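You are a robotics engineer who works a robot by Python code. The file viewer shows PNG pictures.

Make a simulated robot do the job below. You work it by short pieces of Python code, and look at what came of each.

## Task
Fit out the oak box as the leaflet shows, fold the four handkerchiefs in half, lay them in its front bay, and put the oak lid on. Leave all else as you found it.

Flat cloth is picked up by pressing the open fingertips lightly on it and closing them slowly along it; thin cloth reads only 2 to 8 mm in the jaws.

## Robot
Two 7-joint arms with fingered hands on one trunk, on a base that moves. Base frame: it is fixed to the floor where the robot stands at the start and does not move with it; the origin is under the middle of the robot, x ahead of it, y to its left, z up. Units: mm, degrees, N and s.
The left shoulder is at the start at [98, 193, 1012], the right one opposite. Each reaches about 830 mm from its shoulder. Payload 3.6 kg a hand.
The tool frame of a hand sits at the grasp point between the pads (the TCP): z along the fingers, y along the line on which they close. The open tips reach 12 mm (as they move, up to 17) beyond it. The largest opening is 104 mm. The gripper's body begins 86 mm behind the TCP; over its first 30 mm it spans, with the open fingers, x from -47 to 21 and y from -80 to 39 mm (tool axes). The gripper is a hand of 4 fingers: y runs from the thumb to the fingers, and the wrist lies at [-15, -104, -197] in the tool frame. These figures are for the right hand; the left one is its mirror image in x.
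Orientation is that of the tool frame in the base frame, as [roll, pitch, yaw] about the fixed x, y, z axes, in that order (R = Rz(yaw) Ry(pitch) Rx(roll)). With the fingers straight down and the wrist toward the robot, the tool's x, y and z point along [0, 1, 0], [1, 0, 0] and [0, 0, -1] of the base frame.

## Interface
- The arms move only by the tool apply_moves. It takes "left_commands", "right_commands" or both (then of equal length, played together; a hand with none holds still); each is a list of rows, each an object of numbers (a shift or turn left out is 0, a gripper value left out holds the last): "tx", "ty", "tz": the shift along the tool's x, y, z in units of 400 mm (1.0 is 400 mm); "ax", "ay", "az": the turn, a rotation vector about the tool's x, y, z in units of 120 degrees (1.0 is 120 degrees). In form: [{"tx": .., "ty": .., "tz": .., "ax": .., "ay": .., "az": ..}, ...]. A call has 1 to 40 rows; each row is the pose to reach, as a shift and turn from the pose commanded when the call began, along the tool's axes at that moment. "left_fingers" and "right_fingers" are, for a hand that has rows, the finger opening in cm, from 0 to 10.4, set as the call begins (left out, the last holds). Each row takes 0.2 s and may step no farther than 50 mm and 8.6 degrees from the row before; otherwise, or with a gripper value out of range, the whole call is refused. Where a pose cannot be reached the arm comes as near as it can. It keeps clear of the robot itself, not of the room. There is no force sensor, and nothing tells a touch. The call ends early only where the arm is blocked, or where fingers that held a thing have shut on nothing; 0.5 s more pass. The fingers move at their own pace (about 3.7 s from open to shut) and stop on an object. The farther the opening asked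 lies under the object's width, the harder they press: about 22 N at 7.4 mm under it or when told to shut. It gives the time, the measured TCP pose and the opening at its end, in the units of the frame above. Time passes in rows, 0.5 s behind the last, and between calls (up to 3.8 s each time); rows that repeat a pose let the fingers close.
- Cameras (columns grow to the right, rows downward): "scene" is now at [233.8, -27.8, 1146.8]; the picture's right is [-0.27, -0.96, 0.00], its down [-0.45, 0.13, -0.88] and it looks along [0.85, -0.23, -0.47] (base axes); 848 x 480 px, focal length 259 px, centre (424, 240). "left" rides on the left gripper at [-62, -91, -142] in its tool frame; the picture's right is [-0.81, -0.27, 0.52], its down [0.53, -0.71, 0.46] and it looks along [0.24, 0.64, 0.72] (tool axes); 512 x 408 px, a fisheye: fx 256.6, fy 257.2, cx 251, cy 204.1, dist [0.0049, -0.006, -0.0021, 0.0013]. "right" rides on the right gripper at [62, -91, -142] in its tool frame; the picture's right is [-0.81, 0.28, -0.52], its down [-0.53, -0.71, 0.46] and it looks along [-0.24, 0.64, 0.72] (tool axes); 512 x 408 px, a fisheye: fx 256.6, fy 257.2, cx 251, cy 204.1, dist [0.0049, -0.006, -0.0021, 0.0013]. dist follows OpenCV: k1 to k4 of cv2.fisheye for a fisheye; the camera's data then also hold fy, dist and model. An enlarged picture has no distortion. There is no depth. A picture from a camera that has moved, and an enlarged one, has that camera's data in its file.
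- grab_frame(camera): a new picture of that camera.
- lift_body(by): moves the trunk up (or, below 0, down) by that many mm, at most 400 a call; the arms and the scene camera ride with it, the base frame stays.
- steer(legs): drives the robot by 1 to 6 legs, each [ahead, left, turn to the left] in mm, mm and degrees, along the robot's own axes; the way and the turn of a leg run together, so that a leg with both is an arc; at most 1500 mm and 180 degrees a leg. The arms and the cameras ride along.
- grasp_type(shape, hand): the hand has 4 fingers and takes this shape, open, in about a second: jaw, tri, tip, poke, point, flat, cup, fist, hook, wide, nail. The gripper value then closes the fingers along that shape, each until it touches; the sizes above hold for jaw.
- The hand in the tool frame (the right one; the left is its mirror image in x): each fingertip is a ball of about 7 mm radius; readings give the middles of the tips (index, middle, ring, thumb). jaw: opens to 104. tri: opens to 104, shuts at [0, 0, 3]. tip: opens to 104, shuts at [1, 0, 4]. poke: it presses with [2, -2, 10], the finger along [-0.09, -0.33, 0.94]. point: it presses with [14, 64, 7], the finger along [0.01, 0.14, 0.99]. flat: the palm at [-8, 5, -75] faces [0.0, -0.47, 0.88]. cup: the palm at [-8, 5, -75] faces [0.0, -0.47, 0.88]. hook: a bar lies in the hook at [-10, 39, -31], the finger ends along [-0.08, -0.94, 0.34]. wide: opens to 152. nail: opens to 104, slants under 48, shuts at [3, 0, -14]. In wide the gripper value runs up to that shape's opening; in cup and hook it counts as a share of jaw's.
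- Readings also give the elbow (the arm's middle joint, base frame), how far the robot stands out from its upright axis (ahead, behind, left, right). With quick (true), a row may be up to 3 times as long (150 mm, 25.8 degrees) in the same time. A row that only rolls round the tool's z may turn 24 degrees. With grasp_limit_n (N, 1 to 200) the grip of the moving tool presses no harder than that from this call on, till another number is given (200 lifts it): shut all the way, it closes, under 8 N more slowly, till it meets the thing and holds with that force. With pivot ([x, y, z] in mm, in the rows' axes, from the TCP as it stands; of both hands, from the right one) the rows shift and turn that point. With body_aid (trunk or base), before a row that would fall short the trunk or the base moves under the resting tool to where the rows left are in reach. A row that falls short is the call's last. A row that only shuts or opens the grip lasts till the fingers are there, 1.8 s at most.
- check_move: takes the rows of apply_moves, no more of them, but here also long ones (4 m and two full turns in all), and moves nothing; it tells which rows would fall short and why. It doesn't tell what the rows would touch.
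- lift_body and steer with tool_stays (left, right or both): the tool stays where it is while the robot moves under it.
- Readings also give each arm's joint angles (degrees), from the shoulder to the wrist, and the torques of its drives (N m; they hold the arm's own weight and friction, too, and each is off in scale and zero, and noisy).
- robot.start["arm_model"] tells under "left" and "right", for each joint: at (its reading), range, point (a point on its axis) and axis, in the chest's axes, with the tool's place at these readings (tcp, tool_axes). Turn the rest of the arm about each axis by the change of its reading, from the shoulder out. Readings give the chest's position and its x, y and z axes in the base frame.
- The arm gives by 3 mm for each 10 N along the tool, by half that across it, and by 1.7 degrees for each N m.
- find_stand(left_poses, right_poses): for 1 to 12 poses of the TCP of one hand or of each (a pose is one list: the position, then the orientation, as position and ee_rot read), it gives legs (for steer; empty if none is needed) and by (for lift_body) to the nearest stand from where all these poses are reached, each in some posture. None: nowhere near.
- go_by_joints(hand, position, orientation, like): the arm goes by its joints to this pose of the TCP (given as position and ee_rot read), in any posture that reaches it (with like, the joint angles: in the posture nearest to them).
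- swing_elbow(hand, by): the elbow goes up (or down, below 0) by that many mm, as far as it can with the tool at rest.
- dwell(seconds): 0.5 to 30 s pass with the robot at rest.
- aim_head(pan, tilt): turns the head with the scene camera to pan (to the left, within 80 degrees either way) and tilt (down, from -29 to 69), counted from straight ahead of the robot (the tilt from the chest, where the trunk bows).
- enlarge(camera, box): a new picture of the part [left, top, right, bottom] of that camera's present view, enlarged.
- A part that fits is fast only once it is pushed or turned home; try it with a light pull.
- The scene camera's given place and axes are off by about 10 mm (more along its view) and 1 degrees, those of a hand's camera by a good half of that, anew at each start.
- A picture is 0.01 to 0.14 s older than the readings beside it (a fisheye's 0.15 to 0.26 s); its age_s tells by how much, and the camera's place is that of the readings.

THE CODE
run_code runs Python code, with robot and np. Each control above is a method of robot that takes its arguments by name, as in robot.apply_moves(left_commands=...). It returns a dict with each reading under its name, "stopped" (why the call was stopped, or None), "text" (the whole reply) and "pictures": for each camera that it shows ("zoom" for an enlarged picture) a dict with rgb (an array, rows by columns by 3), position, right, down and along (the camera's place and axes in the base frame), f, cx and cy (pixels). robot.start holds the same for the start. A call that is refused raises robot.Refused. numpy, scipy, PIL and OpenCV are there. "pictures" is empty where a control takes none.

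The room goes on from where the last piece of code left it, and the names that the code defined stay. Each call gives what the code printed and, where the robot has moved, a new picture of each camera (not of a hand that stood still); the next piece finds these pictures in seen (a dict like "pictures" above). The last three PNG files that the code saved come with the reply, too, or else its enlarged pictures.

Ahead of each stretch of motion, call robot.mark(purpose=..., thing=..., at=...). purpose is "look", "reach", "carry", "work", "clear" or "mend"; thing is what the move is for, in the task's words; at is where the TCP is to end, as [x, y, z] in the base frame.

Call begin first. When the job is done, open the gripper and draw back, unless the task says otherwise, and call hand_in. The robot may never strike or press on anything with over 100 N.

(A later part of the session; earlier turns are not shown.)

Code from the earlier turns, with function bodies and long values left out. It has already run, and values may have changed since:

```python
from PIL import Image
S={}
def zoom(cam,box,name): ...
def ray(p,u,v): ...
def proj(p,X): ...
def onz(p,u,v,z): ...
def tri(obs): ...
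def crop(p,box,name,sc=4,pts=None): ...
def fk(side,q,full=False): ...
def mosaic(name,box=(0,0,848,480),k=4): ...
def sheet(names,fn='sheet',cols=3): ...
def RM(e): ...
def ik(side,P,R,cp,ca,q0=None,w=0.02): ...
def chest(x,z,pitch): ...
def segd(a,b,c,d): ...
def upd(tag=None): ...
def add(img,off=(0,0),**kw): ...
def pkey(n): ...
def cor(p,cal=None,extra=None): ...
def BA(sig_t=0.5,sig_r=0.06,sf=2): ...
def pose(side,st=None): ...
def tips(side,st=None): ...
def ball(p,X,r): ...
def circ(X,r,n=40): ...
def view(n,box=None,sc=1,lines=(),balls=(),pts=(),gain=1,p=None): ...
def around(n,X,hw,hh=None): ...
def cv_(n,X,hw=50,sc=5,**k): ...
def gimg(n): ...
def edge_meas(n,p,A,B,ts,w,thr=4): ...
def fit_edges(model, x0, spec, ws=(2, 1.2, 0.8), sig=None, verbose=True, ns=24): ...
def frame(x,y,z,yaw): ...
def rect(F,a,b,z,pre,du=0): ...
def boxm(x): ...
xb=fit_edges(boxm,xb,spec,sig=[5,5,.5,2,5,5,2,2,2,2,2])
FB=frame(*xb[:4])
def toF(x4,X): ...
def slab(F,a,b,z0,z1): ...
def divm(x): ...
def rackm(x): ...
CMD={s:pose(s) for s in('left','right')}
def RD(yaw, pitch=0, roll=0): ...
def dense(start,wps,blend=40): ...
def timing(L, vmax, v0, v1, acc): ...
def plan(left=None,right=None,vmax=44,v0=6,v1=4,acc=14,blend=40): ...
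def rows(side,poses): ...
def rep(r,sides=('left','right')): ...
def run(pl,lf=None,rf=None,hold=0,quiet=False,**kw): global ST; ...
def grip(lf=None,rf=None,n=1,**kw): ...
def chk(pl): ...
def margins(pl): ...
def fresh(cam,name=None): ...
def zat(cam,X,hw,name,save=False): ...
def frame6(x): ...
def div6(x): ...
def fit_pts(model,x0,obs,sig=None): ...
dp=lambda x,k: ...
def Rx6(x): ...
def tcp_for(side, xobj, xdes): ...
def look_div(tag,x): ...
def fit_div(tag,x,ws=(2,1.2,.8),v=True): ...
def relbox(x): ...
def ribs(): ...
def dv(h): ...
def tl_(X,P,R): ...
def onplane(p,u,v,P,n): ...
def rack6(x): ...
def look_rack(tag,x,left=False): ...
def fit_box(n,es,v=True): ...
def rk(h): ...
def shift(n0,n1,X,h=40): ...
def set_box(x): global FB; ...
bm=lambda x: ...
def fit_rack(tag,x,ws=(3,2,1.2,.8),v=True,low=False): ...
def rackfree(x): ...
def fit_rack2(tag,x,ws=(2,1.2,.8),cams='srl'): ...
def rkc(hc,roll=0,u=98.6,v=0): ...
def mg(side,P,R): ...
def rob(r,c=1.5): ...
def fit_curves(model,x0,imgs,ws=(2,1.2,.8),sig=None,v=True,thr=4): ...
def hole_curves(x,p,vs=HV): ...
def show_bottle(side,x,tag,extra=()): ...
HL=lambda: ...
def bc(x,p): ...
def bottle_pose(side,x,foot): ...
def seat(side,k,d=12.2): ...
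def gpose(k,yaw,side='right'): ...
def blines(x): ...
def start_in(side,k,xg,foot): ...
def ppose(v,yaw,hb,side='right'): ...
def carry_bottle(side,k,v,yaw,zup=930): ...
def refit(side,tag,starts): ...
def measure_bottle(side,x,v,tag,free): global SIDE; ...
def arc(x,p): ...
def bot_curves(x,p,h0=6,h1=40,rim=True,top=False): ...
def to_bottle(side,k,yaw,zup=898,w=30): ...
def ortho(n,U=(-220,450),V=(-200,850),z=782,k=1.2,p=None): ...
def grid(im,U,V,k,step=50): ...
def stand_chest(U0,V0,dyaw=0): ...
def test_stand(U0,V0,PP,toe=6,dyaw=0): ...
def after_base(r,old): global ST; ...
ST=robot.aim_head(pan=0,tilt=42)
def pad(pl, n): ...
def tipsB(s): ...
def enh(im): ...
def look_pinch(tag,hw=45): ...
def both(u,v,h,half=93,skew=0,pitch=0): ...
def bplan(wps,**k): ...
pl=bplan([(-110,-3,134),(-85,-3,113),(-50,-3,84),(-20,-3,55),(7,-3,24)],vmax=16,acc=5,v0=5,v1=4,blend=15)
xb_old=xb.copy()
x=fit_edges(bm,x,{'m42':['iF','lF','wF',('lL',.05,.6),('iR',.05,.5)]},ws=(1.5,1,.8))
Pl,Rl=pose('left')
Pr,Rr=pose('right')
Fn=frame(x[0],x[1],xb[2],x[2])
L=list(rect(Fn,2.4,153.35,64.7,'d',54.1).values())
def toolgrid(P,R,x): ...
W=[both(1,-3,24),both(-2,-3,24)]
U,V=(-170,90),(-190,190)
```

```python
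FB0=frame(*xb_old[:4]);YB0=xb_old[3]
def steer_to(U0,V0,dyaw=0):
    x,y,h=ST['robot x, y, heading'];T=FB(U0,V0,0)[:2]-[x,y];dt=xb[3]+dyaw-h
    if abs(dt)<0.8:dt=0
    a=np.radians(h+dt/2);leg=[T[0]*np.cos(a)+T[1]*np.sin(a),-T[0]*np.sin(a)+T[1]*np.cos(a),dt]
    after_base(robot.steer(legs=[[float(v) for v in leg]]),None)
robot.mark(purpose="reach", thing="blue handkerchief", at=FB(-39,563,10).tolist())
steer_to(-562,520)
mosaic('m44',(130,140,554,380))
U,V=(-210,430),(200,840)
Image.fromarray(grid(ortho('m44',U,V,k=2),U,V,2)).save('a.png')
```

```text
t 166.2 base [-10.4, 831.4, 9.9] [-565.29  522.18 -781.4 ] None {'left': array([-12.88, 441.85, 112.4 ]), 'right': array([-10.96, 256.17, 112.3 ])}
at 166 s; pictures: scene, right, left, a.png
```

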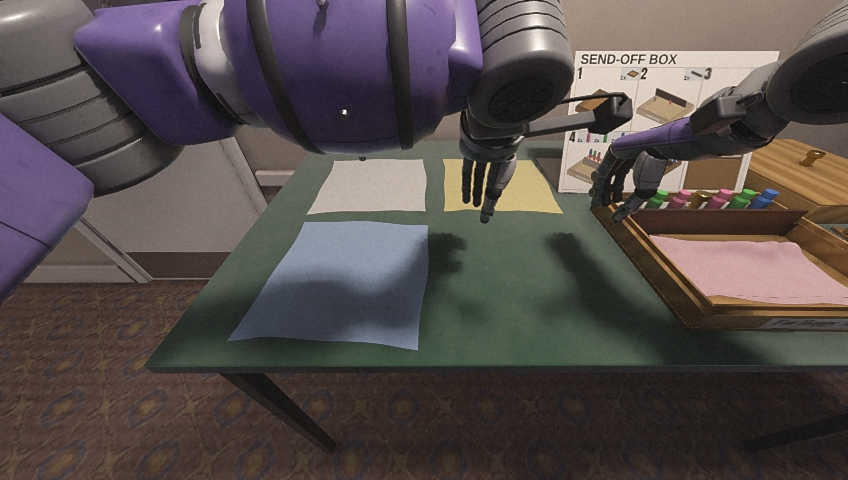

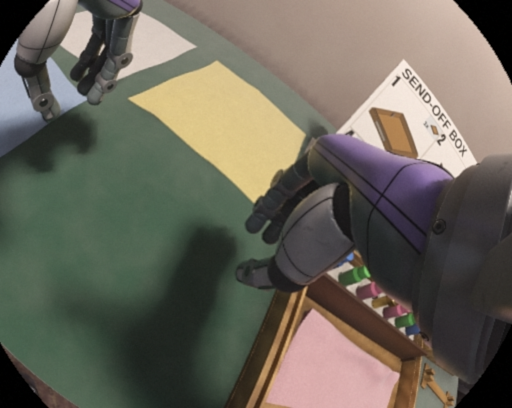

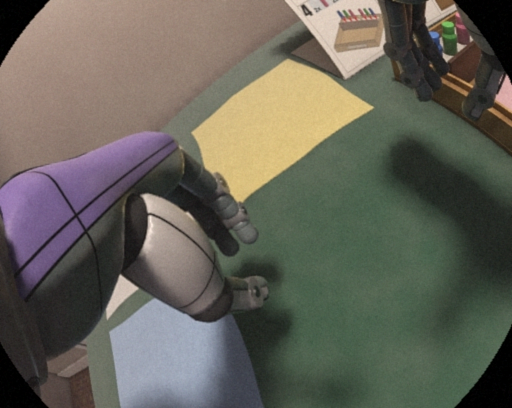

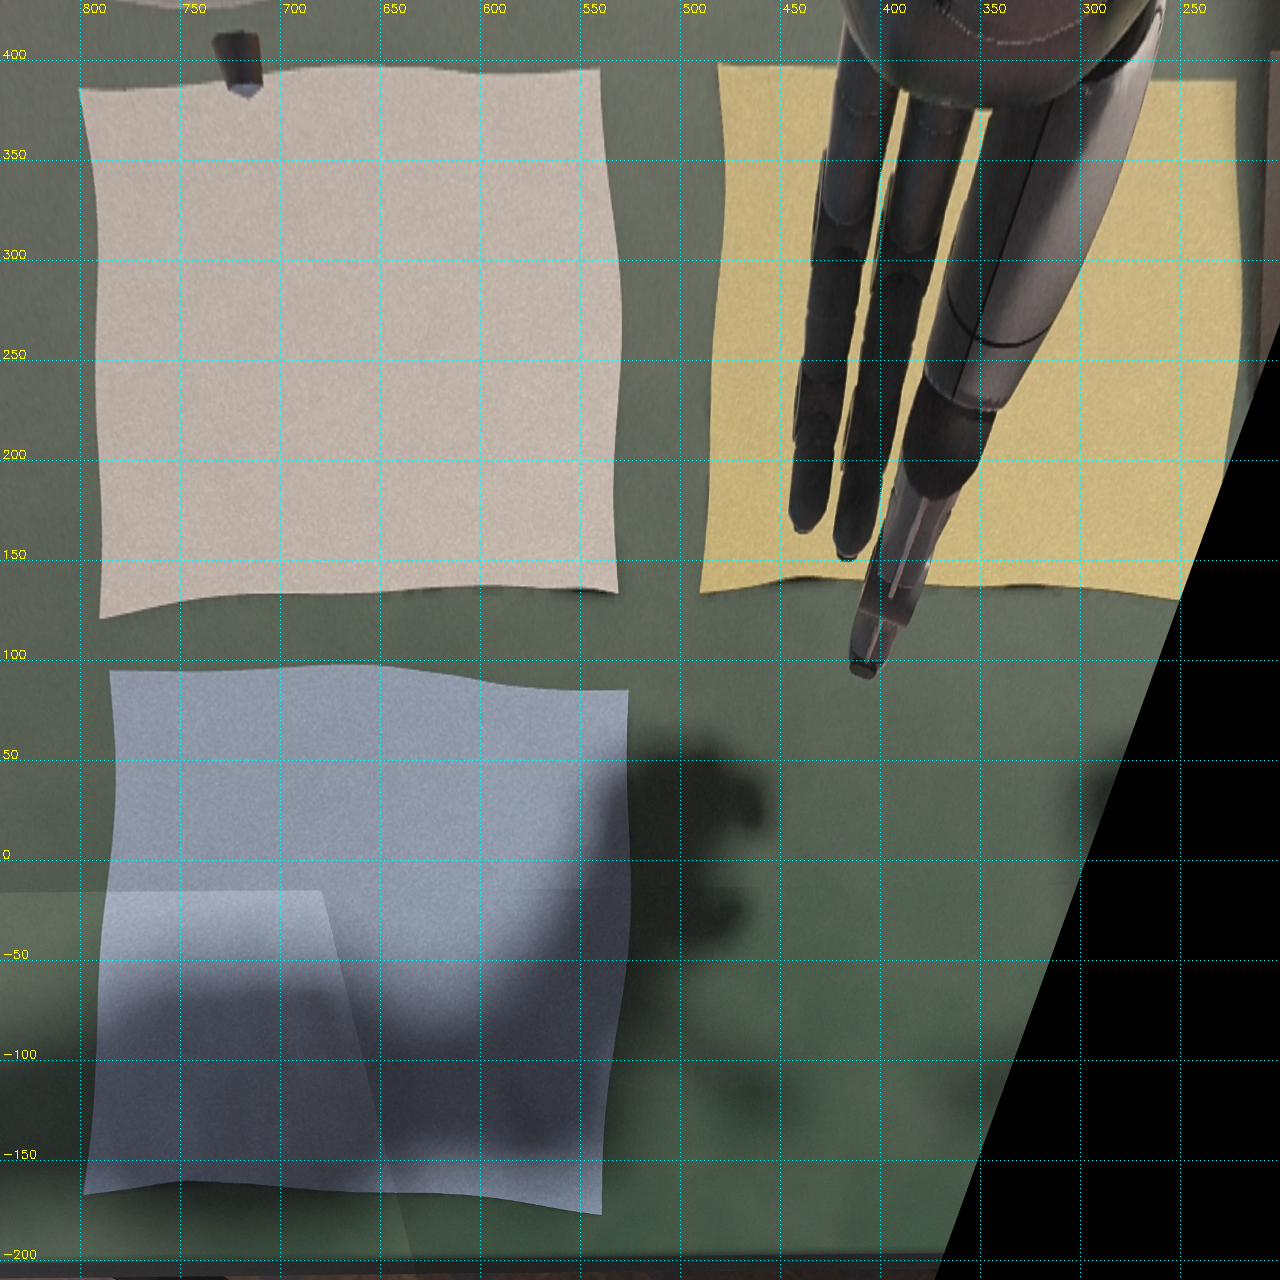

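```python
YB=xb[3]
def pinch_poses(gL,gR,h,toe=7):
    dy=-np.degrees(np.arctan2(gL[0]-gR[0],gL[1]-gR[1]))
    return (FB(*gL,h),RD(YB+dy-toe)),(FB(*gR,h),RD(YB+dy+toe))
def reach_cloth(name,gL,gR,w=66,h=10.1,toe=7,via=(),go=True):
    W=[pinch_poses(a,b,c,toe) for a,b,c in via]+[pinch_poses(gL,gR,62,toe),pinch_poses(gL,gR,h,toe)]
    pl=plan(left=[a[0] for a in W],right=[a[1] for a in W],vmax=42,v1=2.5,acc=10,blend=35);margins(pl)
    if not go:return pl
    robot.mark(purpose="reach", thing=name, at=W[-1][1][0].tolist())
    run(pl,lf=w,rf=w)
    for s in('left','right'):print(tipsB(s).round(1).tolist())
gL,gR=(-35,749),(-44,566)
reach_cloth('blue handkerchief',gL,gR)
robot.mark(purpose="work", thing="blue handkerchief (pinch its midline)", at=FB(*gR,10).tolist())
grip(lf=26,rf=26,grasp_limit_n=6)
for s in('left','right'):print(tipsB(s).round(1).tolist())
look_pinch('45')
```

```text
left [31, 31, 32, 31, 27, 24, 22, 21, 21, 21, 21, 21, 21] [128.  68. -96. 123.  59. -60.  53.]
right [29, 27, 25, 23, 22, 22, 24, 24, 23, 23, 24, 25, 25] [ 123.   20.  -90.  112. -131.   90.  -91.]
left t 169.3 pos [ 478.4 1135.9  792.6] err [-0.57 -0.76  1.1 ] rot [180.0, 0.1, 89.2] w 66.6 q [125.3, 68.2, -93.3, 122.4, 58.2, -61.0, 52.6]
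right t 169.3 pos [498.3 954.  792.5] err [ 0.24 -0.43  1.  ] rot [-179.9, 0.1, 103.1] w 66.6 q [122.1, 19.9, -89.8, 112.0, -131.8, 89.5, -91.5]
[[2.9, 735.6, 6.9], [4.2, 751.8, 7.6], [9.0, 769.0, 10.8], [-76.3, 755.1, 8.3]]
[[-4.1, 575.2, 6.5], [-3.0, 557.5, 6.8], [-1.8, 540.6, 11.0], [-84.8, 562.6, 8.6]]
left t 170.8 pos [ 478.5 1135.6  791.7] err [-0.47 -1.06  0.2 ] rot [-179.9, 0.1, 89.2] w 24.1 q [125.3, 68.1, -93.4, 122.4, 58.2, -60.9, 52.6]
right t 170.8 pos [498.1 954.  791.5] err [ 0.04 -0.43  0.  ] rot [-179.8, 0.1, 103.2] w 25.2 q [122.0, 19.9, -89.8, 112.0, -131.8, 89.4, -91.6]
[[-20.8, 739.8, 6.6], [-17.6, 756.0, 7.5], [-16.2, 773.3, 10.3], [-50.8, 748.9, 8.4]]
[[-27.8, 573.8, 7.1], [-24.0, 556.1, 7.6], [-24.2, 538.3, 9.7], [-61.6, 564.0, 8.2]]
at 171 s; pictures: scene, right, left, sheet.png
```

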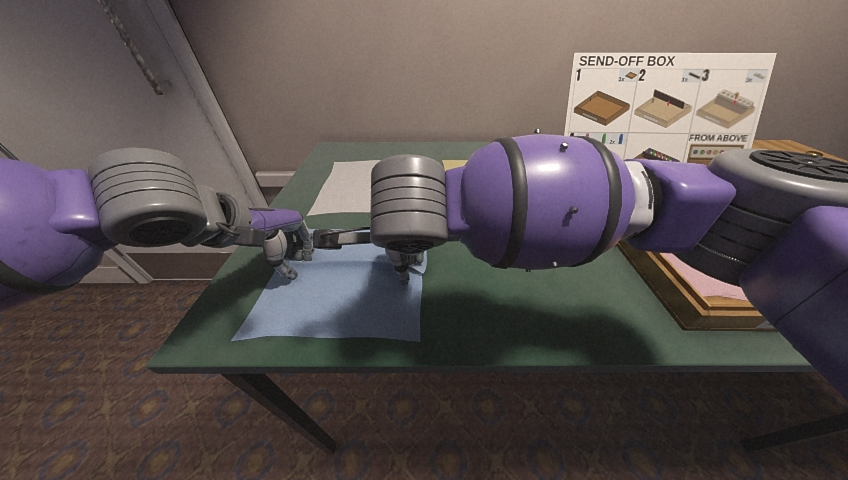

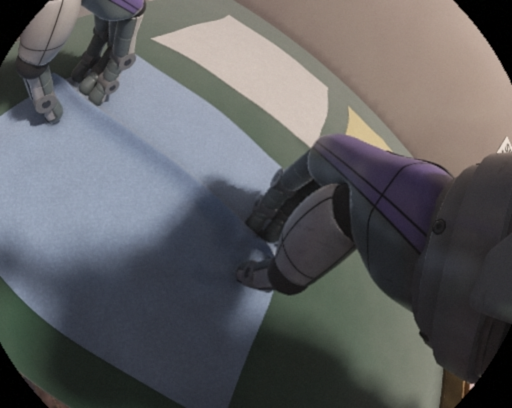

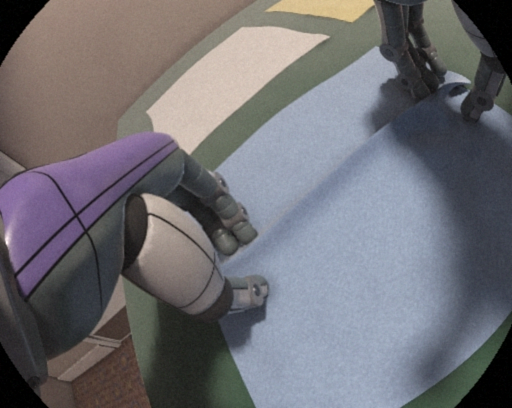

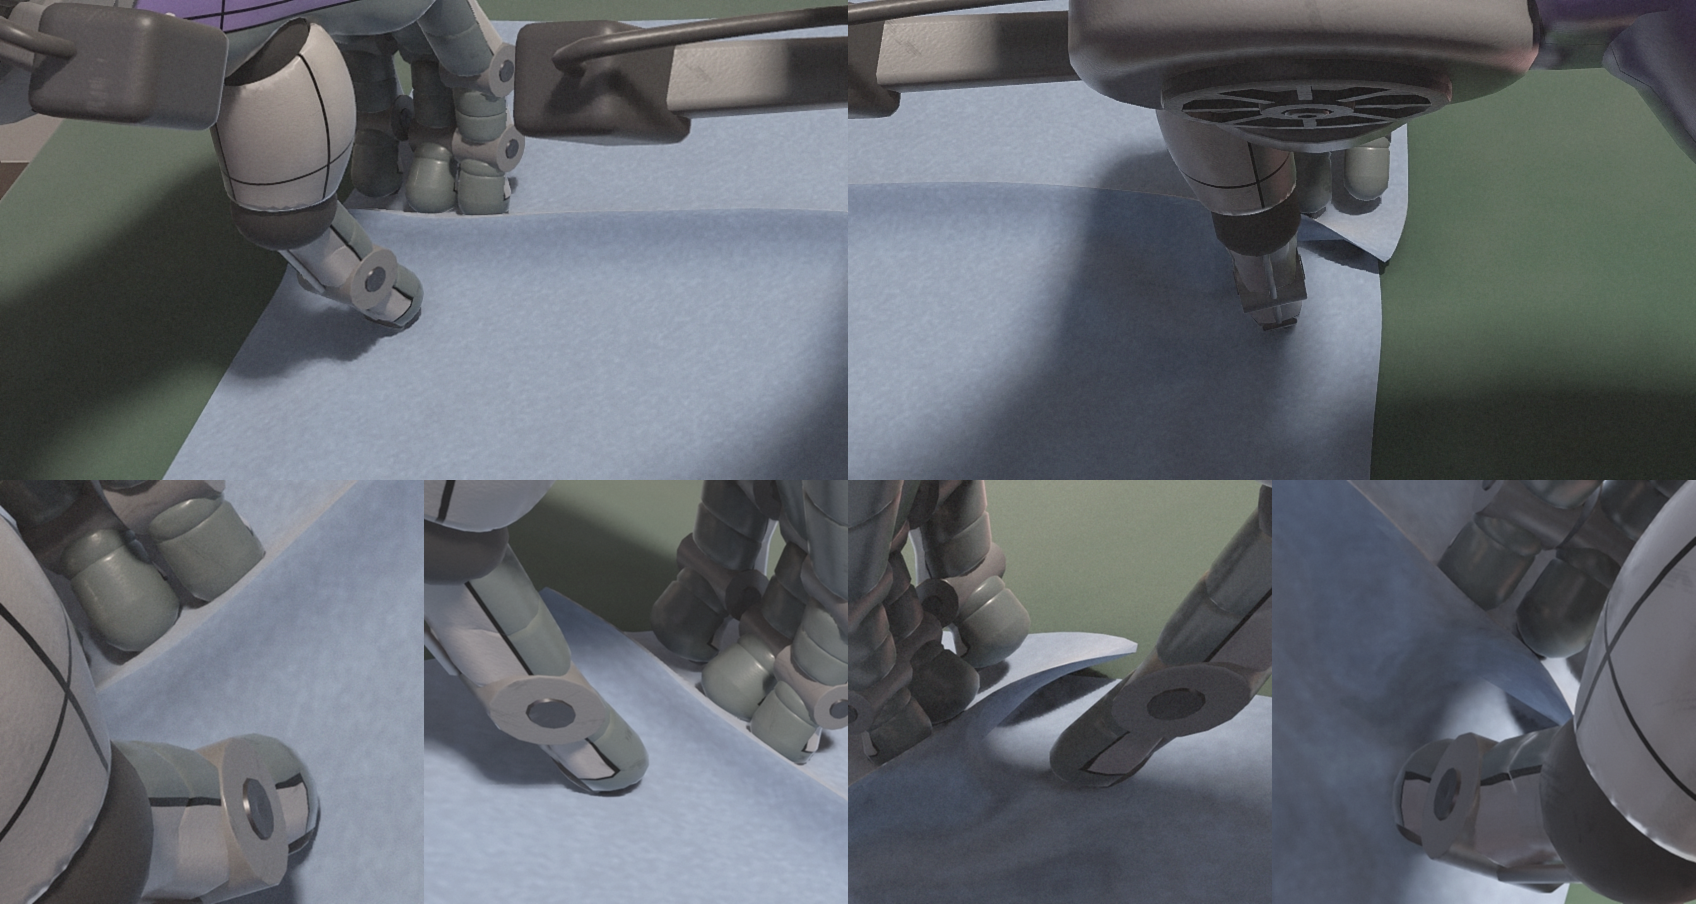

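```python
mosaic('m45',(200,200,624,380));fresh('left','l45');fresh('right','r45')
U,V=(-200,120),(500,820)
sheet([grid(ortho(n,U,V,k=2,z=z),U,V,2) for z in(782,795) for n in('m45','l45','r45')],cols=3)
```

```text
at 171 s; pictures: sheet.png
```

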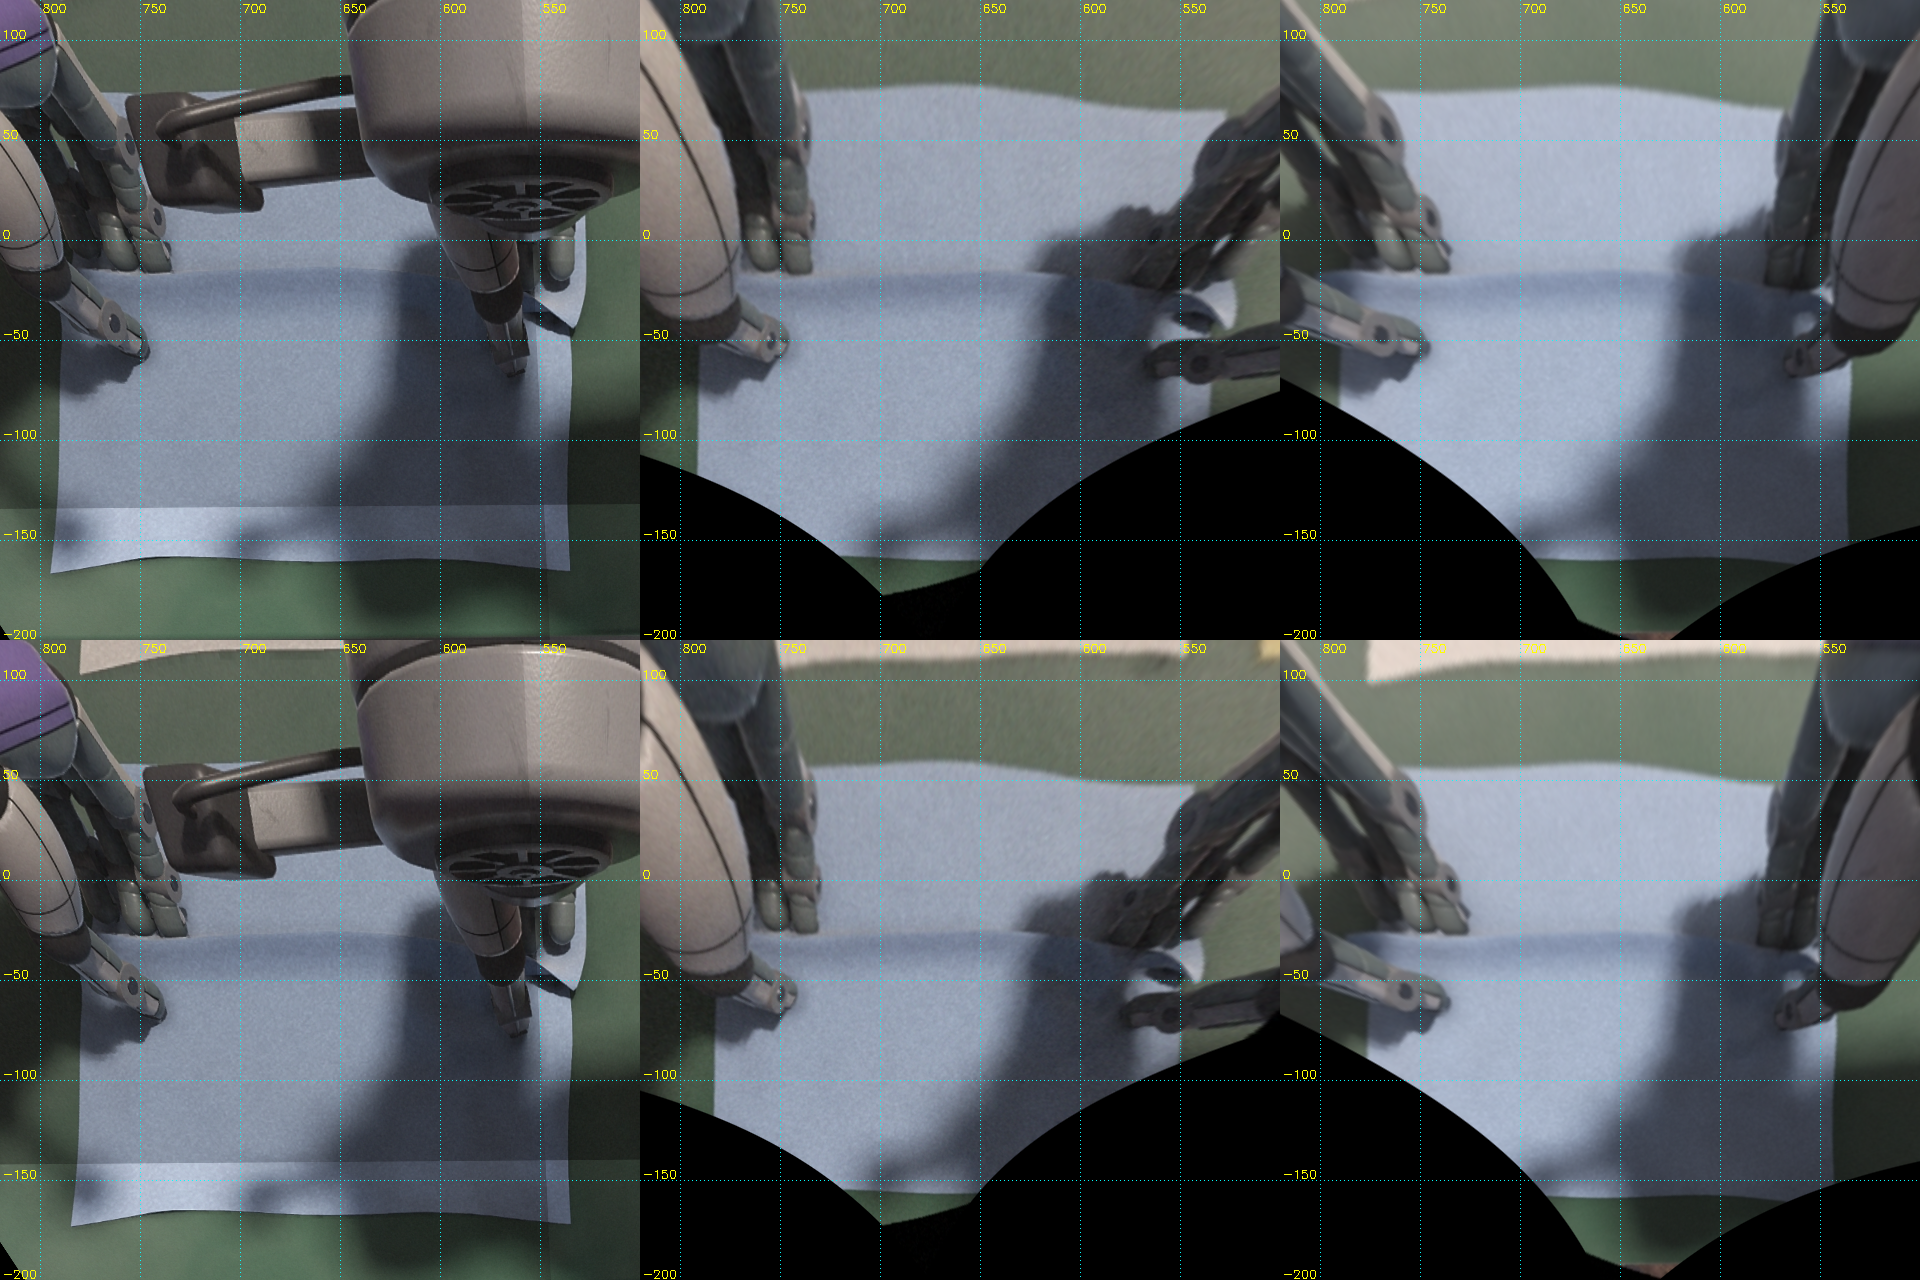

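```python
grip(lf=0,rf=0,grasp_limit_n=6)
for s in('left','right'):print(ST[s+'_fingertips'])
look_pinch('46')
```

```text
left t 172.9 pos [ 479.  1135.2  793.3] err [ 0.03 -1.46  1.8 ] rot [179.9, 0.1, 89.2] w 0.0 q [125.4, 68.1, -93.3, 122.3, 58.3, -61.0, 52.5]
right t 172.9 pos [498.3 954.1 793.3] err [ 0.24 -0.33  1.8 ] rot [179.9, 0.0, 103.1] w 0.0 q [122.1, 19.9, -89.7, 112.2, -131.9, 89.5, -91.4]
[[-6.0, 2.9, 3.0], [10.7, 3.7, 5.3], [28.3, 0.3, 0.3], [-0.3, -10.0, 4.2]]
[[6.6, 4.8, 4.6], [-11.4, 6.5, 5.0], [-28.3, 0.0, 0.0], [0.2, -9.2, 3.5]]
at 173 s; pictures: scene, right, left, sheet.png
```

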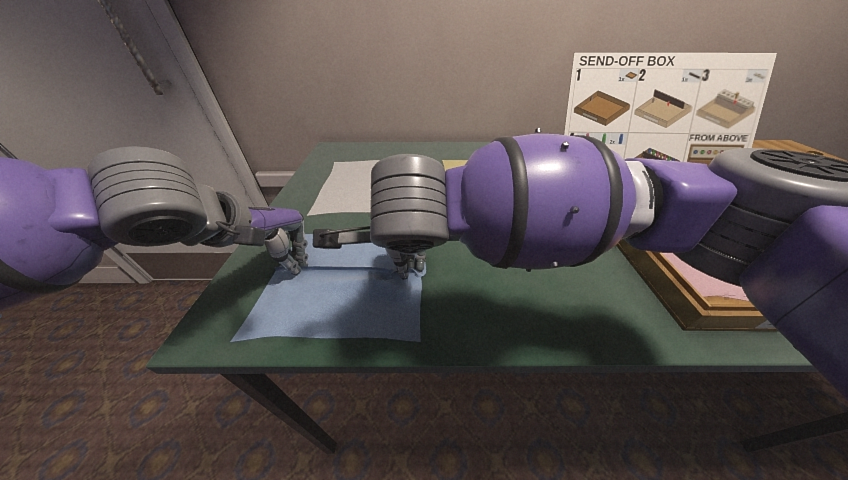

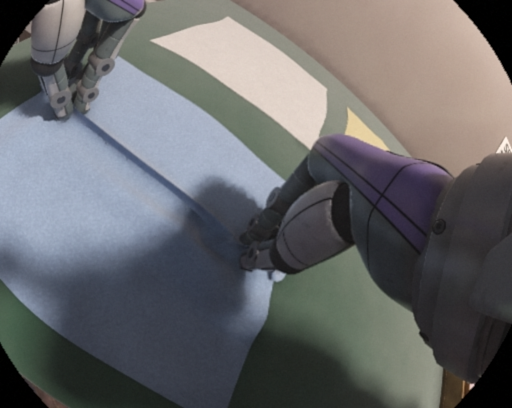

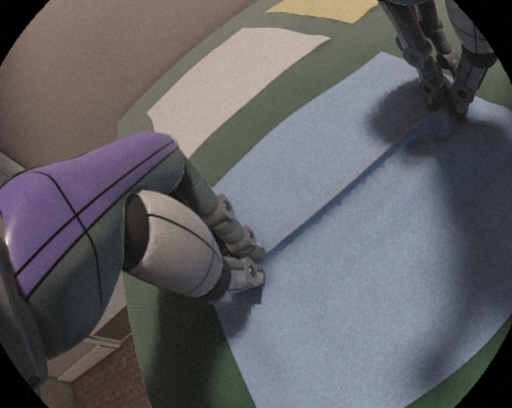

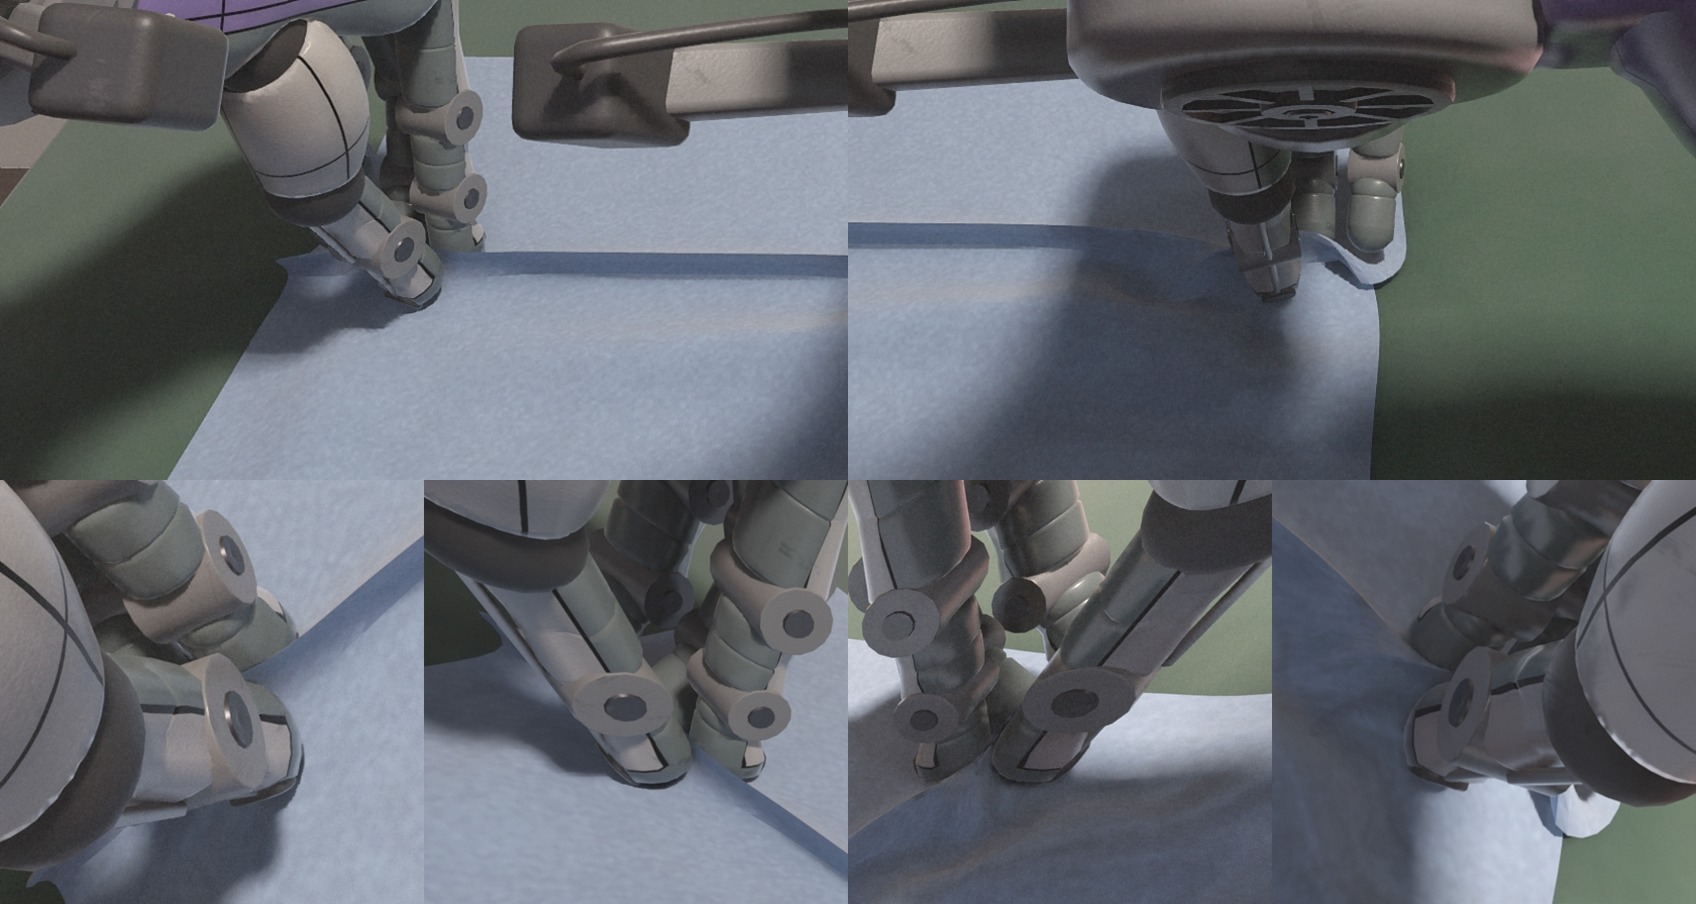

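```python
W=pinch_poses(gL,gR,30)
robot.mark(purpose="work", thing="blue handkerchief (fold by lifting its midline)", at=FB(*gR,190).tolist())
run(plan(left=[W[0]],right=[W[1]],vmax=10,v0=2,v1=6,acc=3))
for s in('left','right'):print(ST[s+'_fingertips'])
look_pinch('47')
```

```text
left t 174.4 pos [ 478.4 1135.6  811.4] err [-0.57 -1.06  0.  ] rot [-179.9, 0.1, 89.2] w 0.0 q [127.1, 68.3, -91.6, 122.6, 61.3, -63.2, 51.2]
right t 174.4 pos [498.1 954.  811.2] err [ 0.04 -0.43 -0.2 ] rot [180.0, 0.1, 103.1] w 0.0 q [123.9, 19.9, -88.1, 112.4, -129.5, 90.8, -92.2]
[[-6.0, 2.9, 3.0], [10.7, 3.7, 5.3], [28.3, 0.3, 0.3], [-0.3, -10.0, 4.2]]
[[7.0, 5.4, 4.9], [-10.9, 5.6, 4.4], [-28.3, 0.0, 0.0], [0.2, -9.2, 3.5]]
at 174 s; pictures: scene, right, left, sheet.png
```

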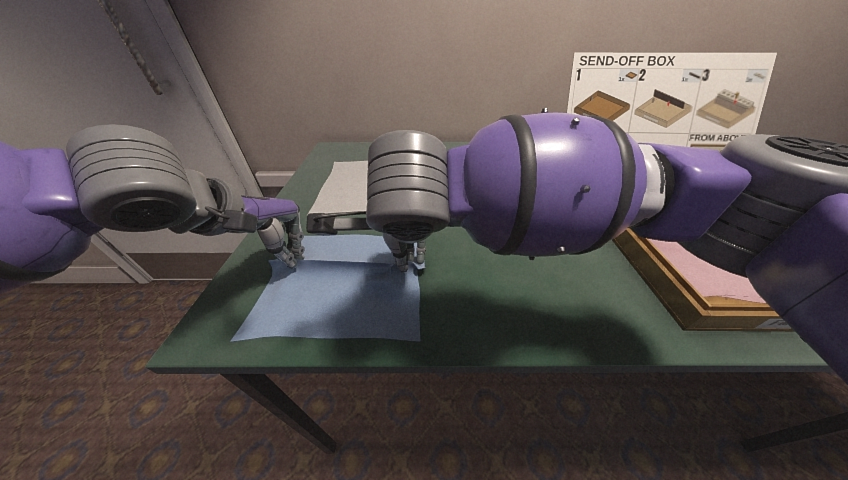

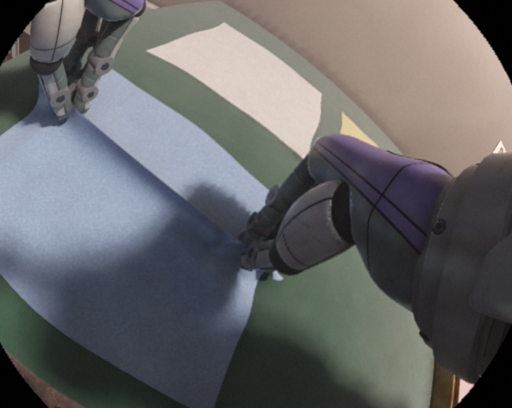

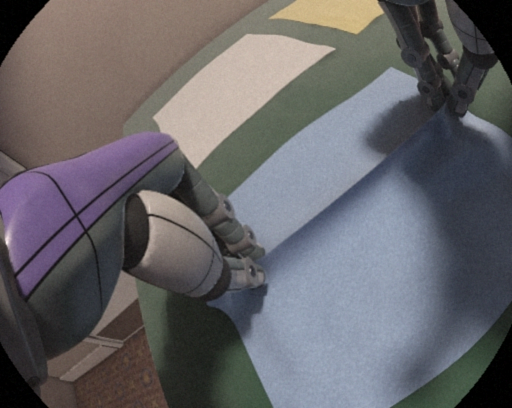

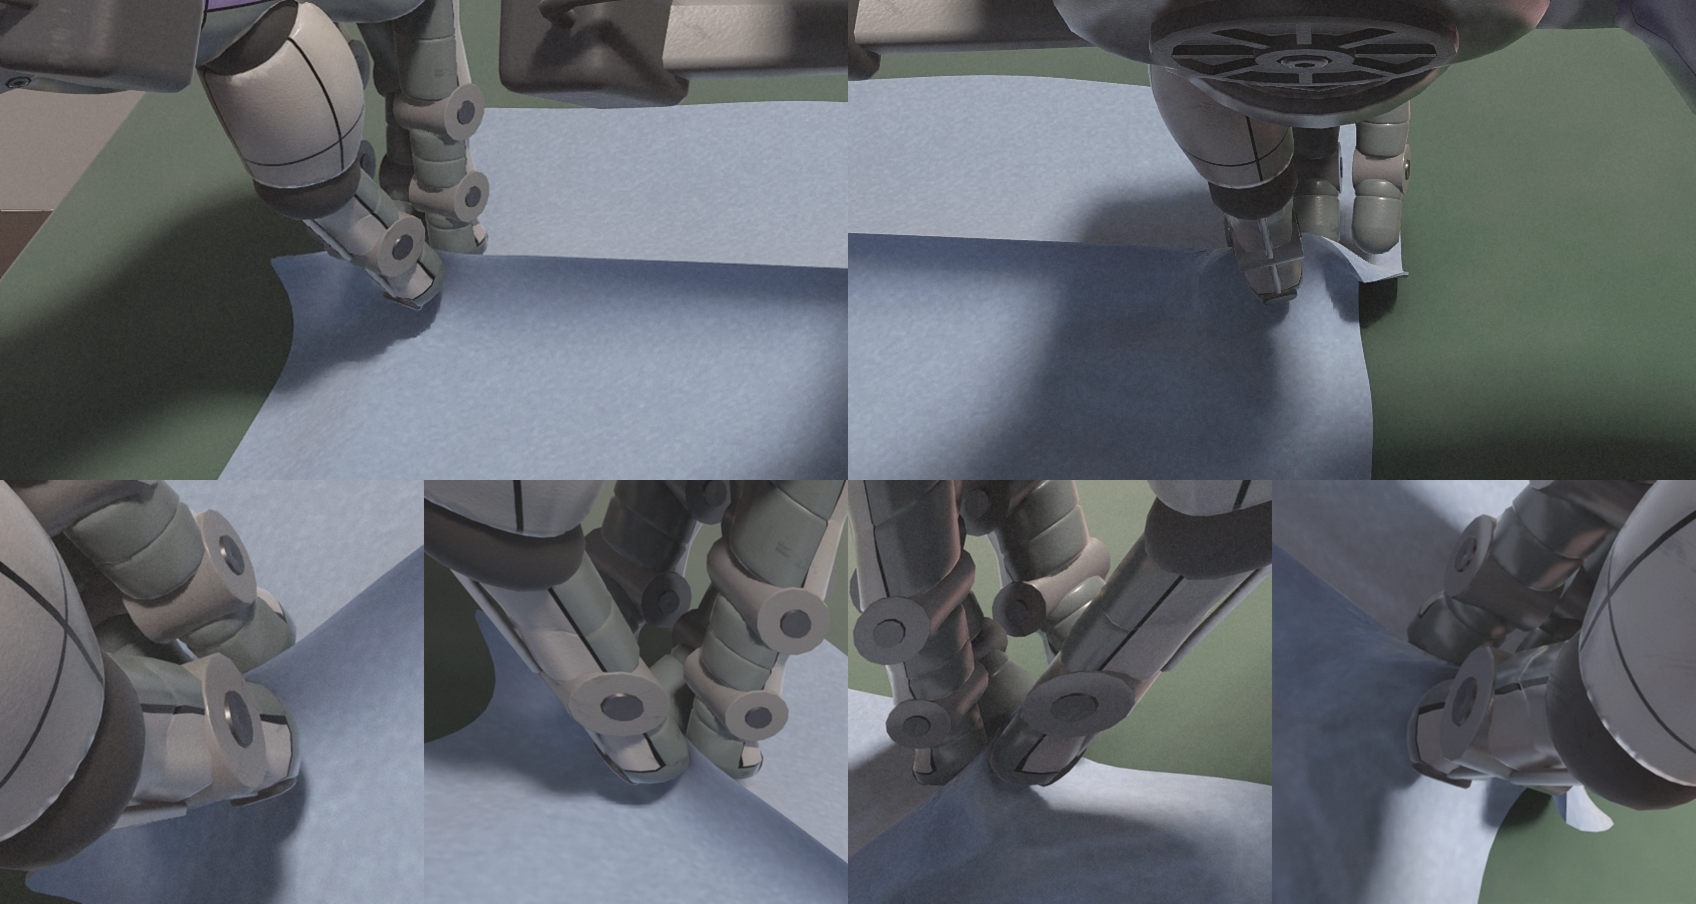

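```python
import inspect
print({k:(np.round(toF(xb,v[0]),1)) for k,v in CMD.items()})
print(ST['text'] if 'text' in ST else ST.keys())
```

```text
{'left': array([-35., 749.,  30.]), 'right': array([-44., 566.,  30.])}
t: 174.4
left_position: [478.4, 1135.6, 811.4]
left_ee_rot: [-179.9, 0.1, 89.2]
left_width: 0.0
left_shape: jaw
left_fingertips: [[-6.0, 2.9, 3.0], [10.7, 3.7, 5.3], [28.3, 0.3, 0.3], [-0.3, -10.0, 4.2]]
left_joint angles: [127.1, 68.3, -91.6, 122.6, 61.3, -63.2, 51.2]
left_joint torques: [10.77, 0.09, 7.28, 0.24, -0.36, 0.29, -0.01]
left_elbow: [150.0, 1335.0, 1016.0]
right_position: [498.1, 954.0, 811.2]
right_ee_rot: [180.0, 0.1, 103.1]
right_width: 0.0
right_shape: jaw
right_fingertips: [[7.0, 5.4, 4.9], [-10.9, 5.6, 4.4], [-28.3, 0.0, 0.0], [0.2, -9.2, 3.5]]
right_joint angles: [123.9, 19.9, -88.1, 112.4, -129.5, 90.8, -92.2]
right_joint torques: [15.26, -0.53, 6.46, -0.79, -0.73, 0.12, 0.06]
right_elbow: [431.0, 628.0, 1000.0]
left joints allow a turn about the tool's z of: [200.0, -130.0]
right joints allow a turn about the tool's z of: [300.0, -60.0]
trunk travel left (down, up): [-241.0, 295.0]
robot x, y, heading: [-10.4, 831.0, 9.9]
stands out: [580.0, 290.0, 540.0, 320.0]
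chest position: [71.4, 843.4, 1028.5]
chest axes: [[0.7869, 0.1316, -0.6028], [-0.1649, 0.9863, 0.0], [0.5946, 0.0994, 0.7979]]
head pan, tilt: [-0.1, 42.0]
at 174 s; pictures: none, as the robot has not moved
```

```python
print(gL,gR)
W=[pinch_poses(gL,gR,110)]
pl=plan(left=[a[0] for a in W],right=[a[1] for a in W],vmax=16,v0=4,v1=8,acc=5);margins(pl)
robot.mark(purpose="carry", thing="blue handkerchief", at=W[-1][1][0].tolist())
run(pl)
look_pinch('b110',hw=60)
```

```text
(-35, 749) (-44, 566)
left [21, 22, 22, 22, 22, 23, 23] [136.  67. -86. 121.  73. -72.  46.]
right [24, 23, 22, 21, 20, 20, 19] [ 131.   19.  -81.  111. -120.   96.  -96.]
left t 176.3 pos [ 479.  1135.2  891.6] err [ 0.03 -1.46  0.2 ] rot [-179.9, 0.1, 89.2] w 0.0 q [137.7, 67.1, -87.8, 120.8, 73.7, -71.7, 46.6]
right t 176.3 pos [498.1 953.9 891.1] err [ 0.04 -0.53 -0.3 ] rot [180.0, 0.1, 103.1] w 0.0 q [131.6, 19.2, -81.0, 110.7, -119.5, 96.0, -96.0]
at 177 s; pictures: scene, right, left, sheet.png
```

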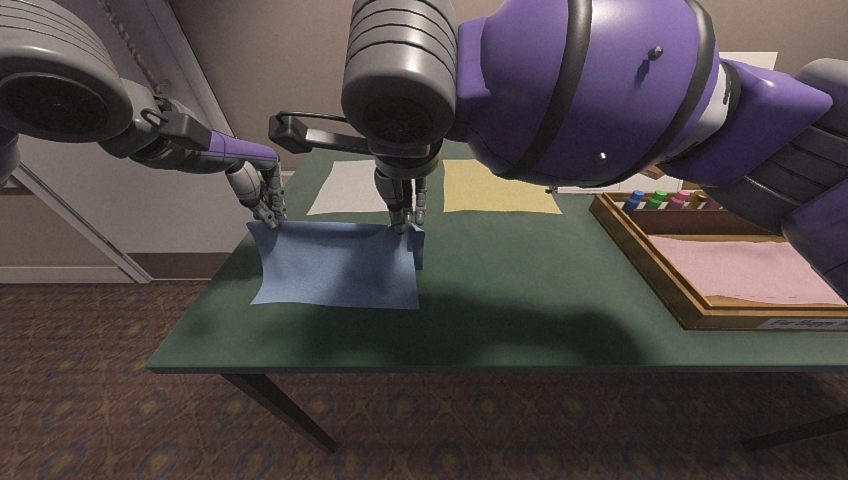

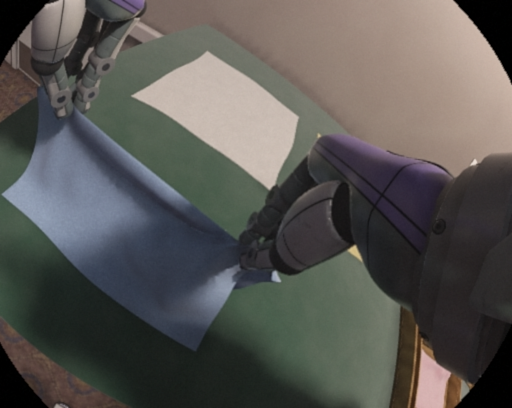

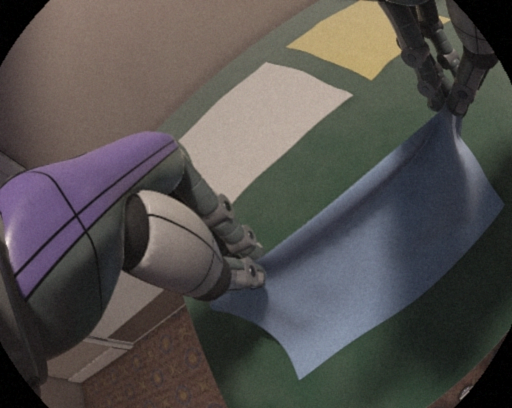

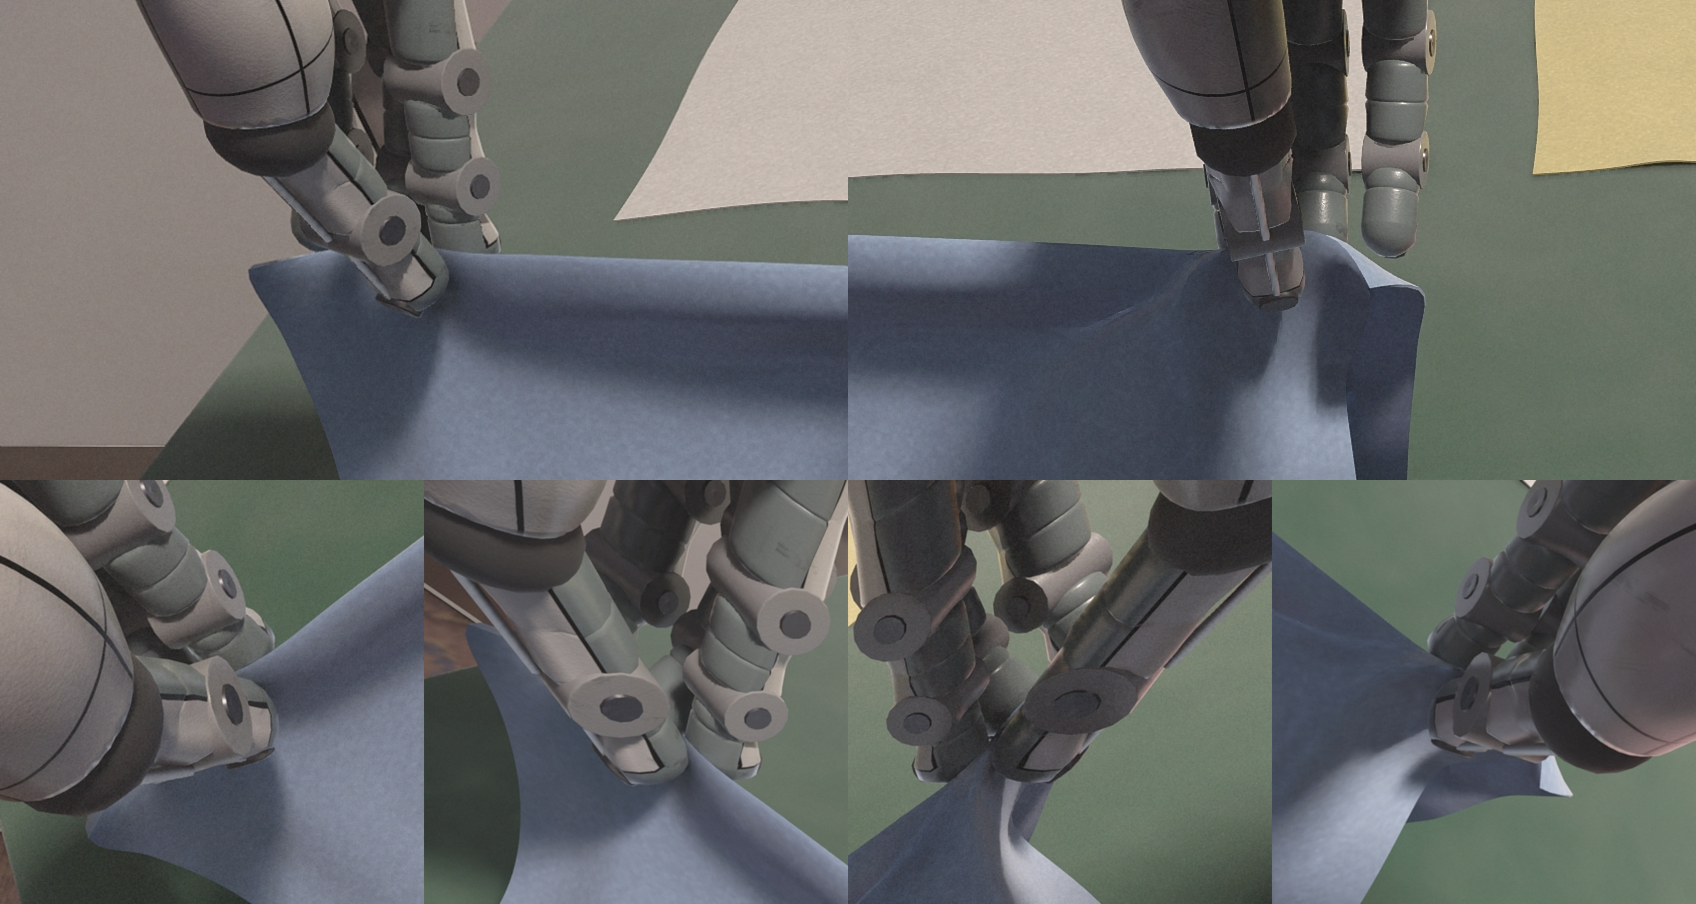

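```python
for V0 in (0,75,150):
    print(V0); test_stand(-560,V0,[(-100,-3,210),(-117,-3,160),(-50,-3,84),(0,-3,26),(-8,-3,112)])
```

```text
0
75
150
at 177 s; pictures: none, as the robot has not moved
```

```python
for U0 in (-565,-590):
  for V0 in (0,75,150):
    print(U0,V0, test_stand(U0,V0,[(-100,-3,210),(-117,-3,160),(-50,-3,84),(0,-3,26),(-8,-3,112)]))
W=[both(-60,640,160,half=91.6),both(-95,560,210,half=91.6)]
pl=plan(left=[a[0] for a in W],right=[a[1] for a in W],vmax=24,v0=6,v1=5,acc=5);margins(pl)
```

```text
-565 0 [(16, 14), (9, 9), (18, 18), (28, 28), (29, 28)]
-565 75 [(15, 16), (15, 8), (23, 17), (33, 27), (31, 27)]
-565 150 [(14, 19), (20, 11), (27, 19), (34, 30), (31, 30)]
-590 0 [(17, 15), (14, 14), (23, 23), (35, 34), (32, 31)]
-590 75 [(16, 19), (19, 13), (28, 22), (39, 33), (32, 33)]
-590 150 [(16, 24), (21, 16), (30, 25), (37, 35), (31, 31)]
left [23, 22, 21, 20, 19, 18, 18, 18, 18, 18, 18] [152.  52. -81. 126.  85. -90.  67.]
right [19, 18, 17, 17, 15, 15, 14, 13, 13, 12, 12] [ 140.   36.  -68.  123. -102.  103. -103.]
at 177 s; pictures: none, as the robot has not moved
```

```python
W=[both(-48,648,170,half=91.6),both(-85,570,208,half=91.6)]
pl=plan(left=[a[0] for a in W],right=[a[1] for a in W],vmax=22,v0=6,v1=5,acc=5);margins(pl)
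robot.mark(purpose="carry", thing="blue handkerchief", at=W[-1][1][0].tolist())
run(pl)
mosaic_src=inspect.getsource(mosaic);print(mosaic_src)
fresh('scene','sb208');fresh('left','lb208');fresh('right','rb208')
```

```text
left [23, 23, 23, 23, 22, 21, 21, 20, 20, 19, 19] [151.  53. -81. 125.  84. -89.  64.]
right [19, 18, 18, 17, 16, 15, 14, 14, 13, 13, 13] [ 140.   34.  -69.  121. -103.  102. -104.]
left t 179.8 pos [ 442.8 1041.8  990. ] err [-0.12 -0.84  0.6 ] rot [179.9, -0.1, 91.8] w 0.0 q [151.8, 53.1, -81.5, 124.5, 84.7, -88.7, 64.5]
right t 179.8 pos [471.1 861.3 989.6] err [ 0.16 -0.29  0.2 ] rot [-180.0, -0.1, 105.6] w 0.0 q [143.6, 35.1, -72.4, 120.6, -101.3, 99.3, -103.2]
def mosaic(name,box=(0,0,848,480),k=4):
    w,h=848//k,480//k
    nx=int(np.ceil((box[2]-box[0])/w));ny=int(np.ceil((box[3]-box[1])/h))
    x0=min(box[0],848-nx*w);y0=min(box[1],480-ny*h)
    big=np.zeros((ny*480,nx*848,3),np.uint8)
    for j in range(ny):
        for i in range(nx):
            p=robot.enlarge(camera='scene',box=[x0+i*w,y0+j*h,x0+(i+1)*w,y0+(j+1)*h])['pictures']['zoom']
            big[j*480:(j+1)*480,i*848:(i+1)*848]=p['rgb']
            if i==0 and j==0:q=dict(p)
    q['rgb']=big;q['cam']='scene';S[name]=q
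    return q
at 180 s; pictures: scene, right, left
```

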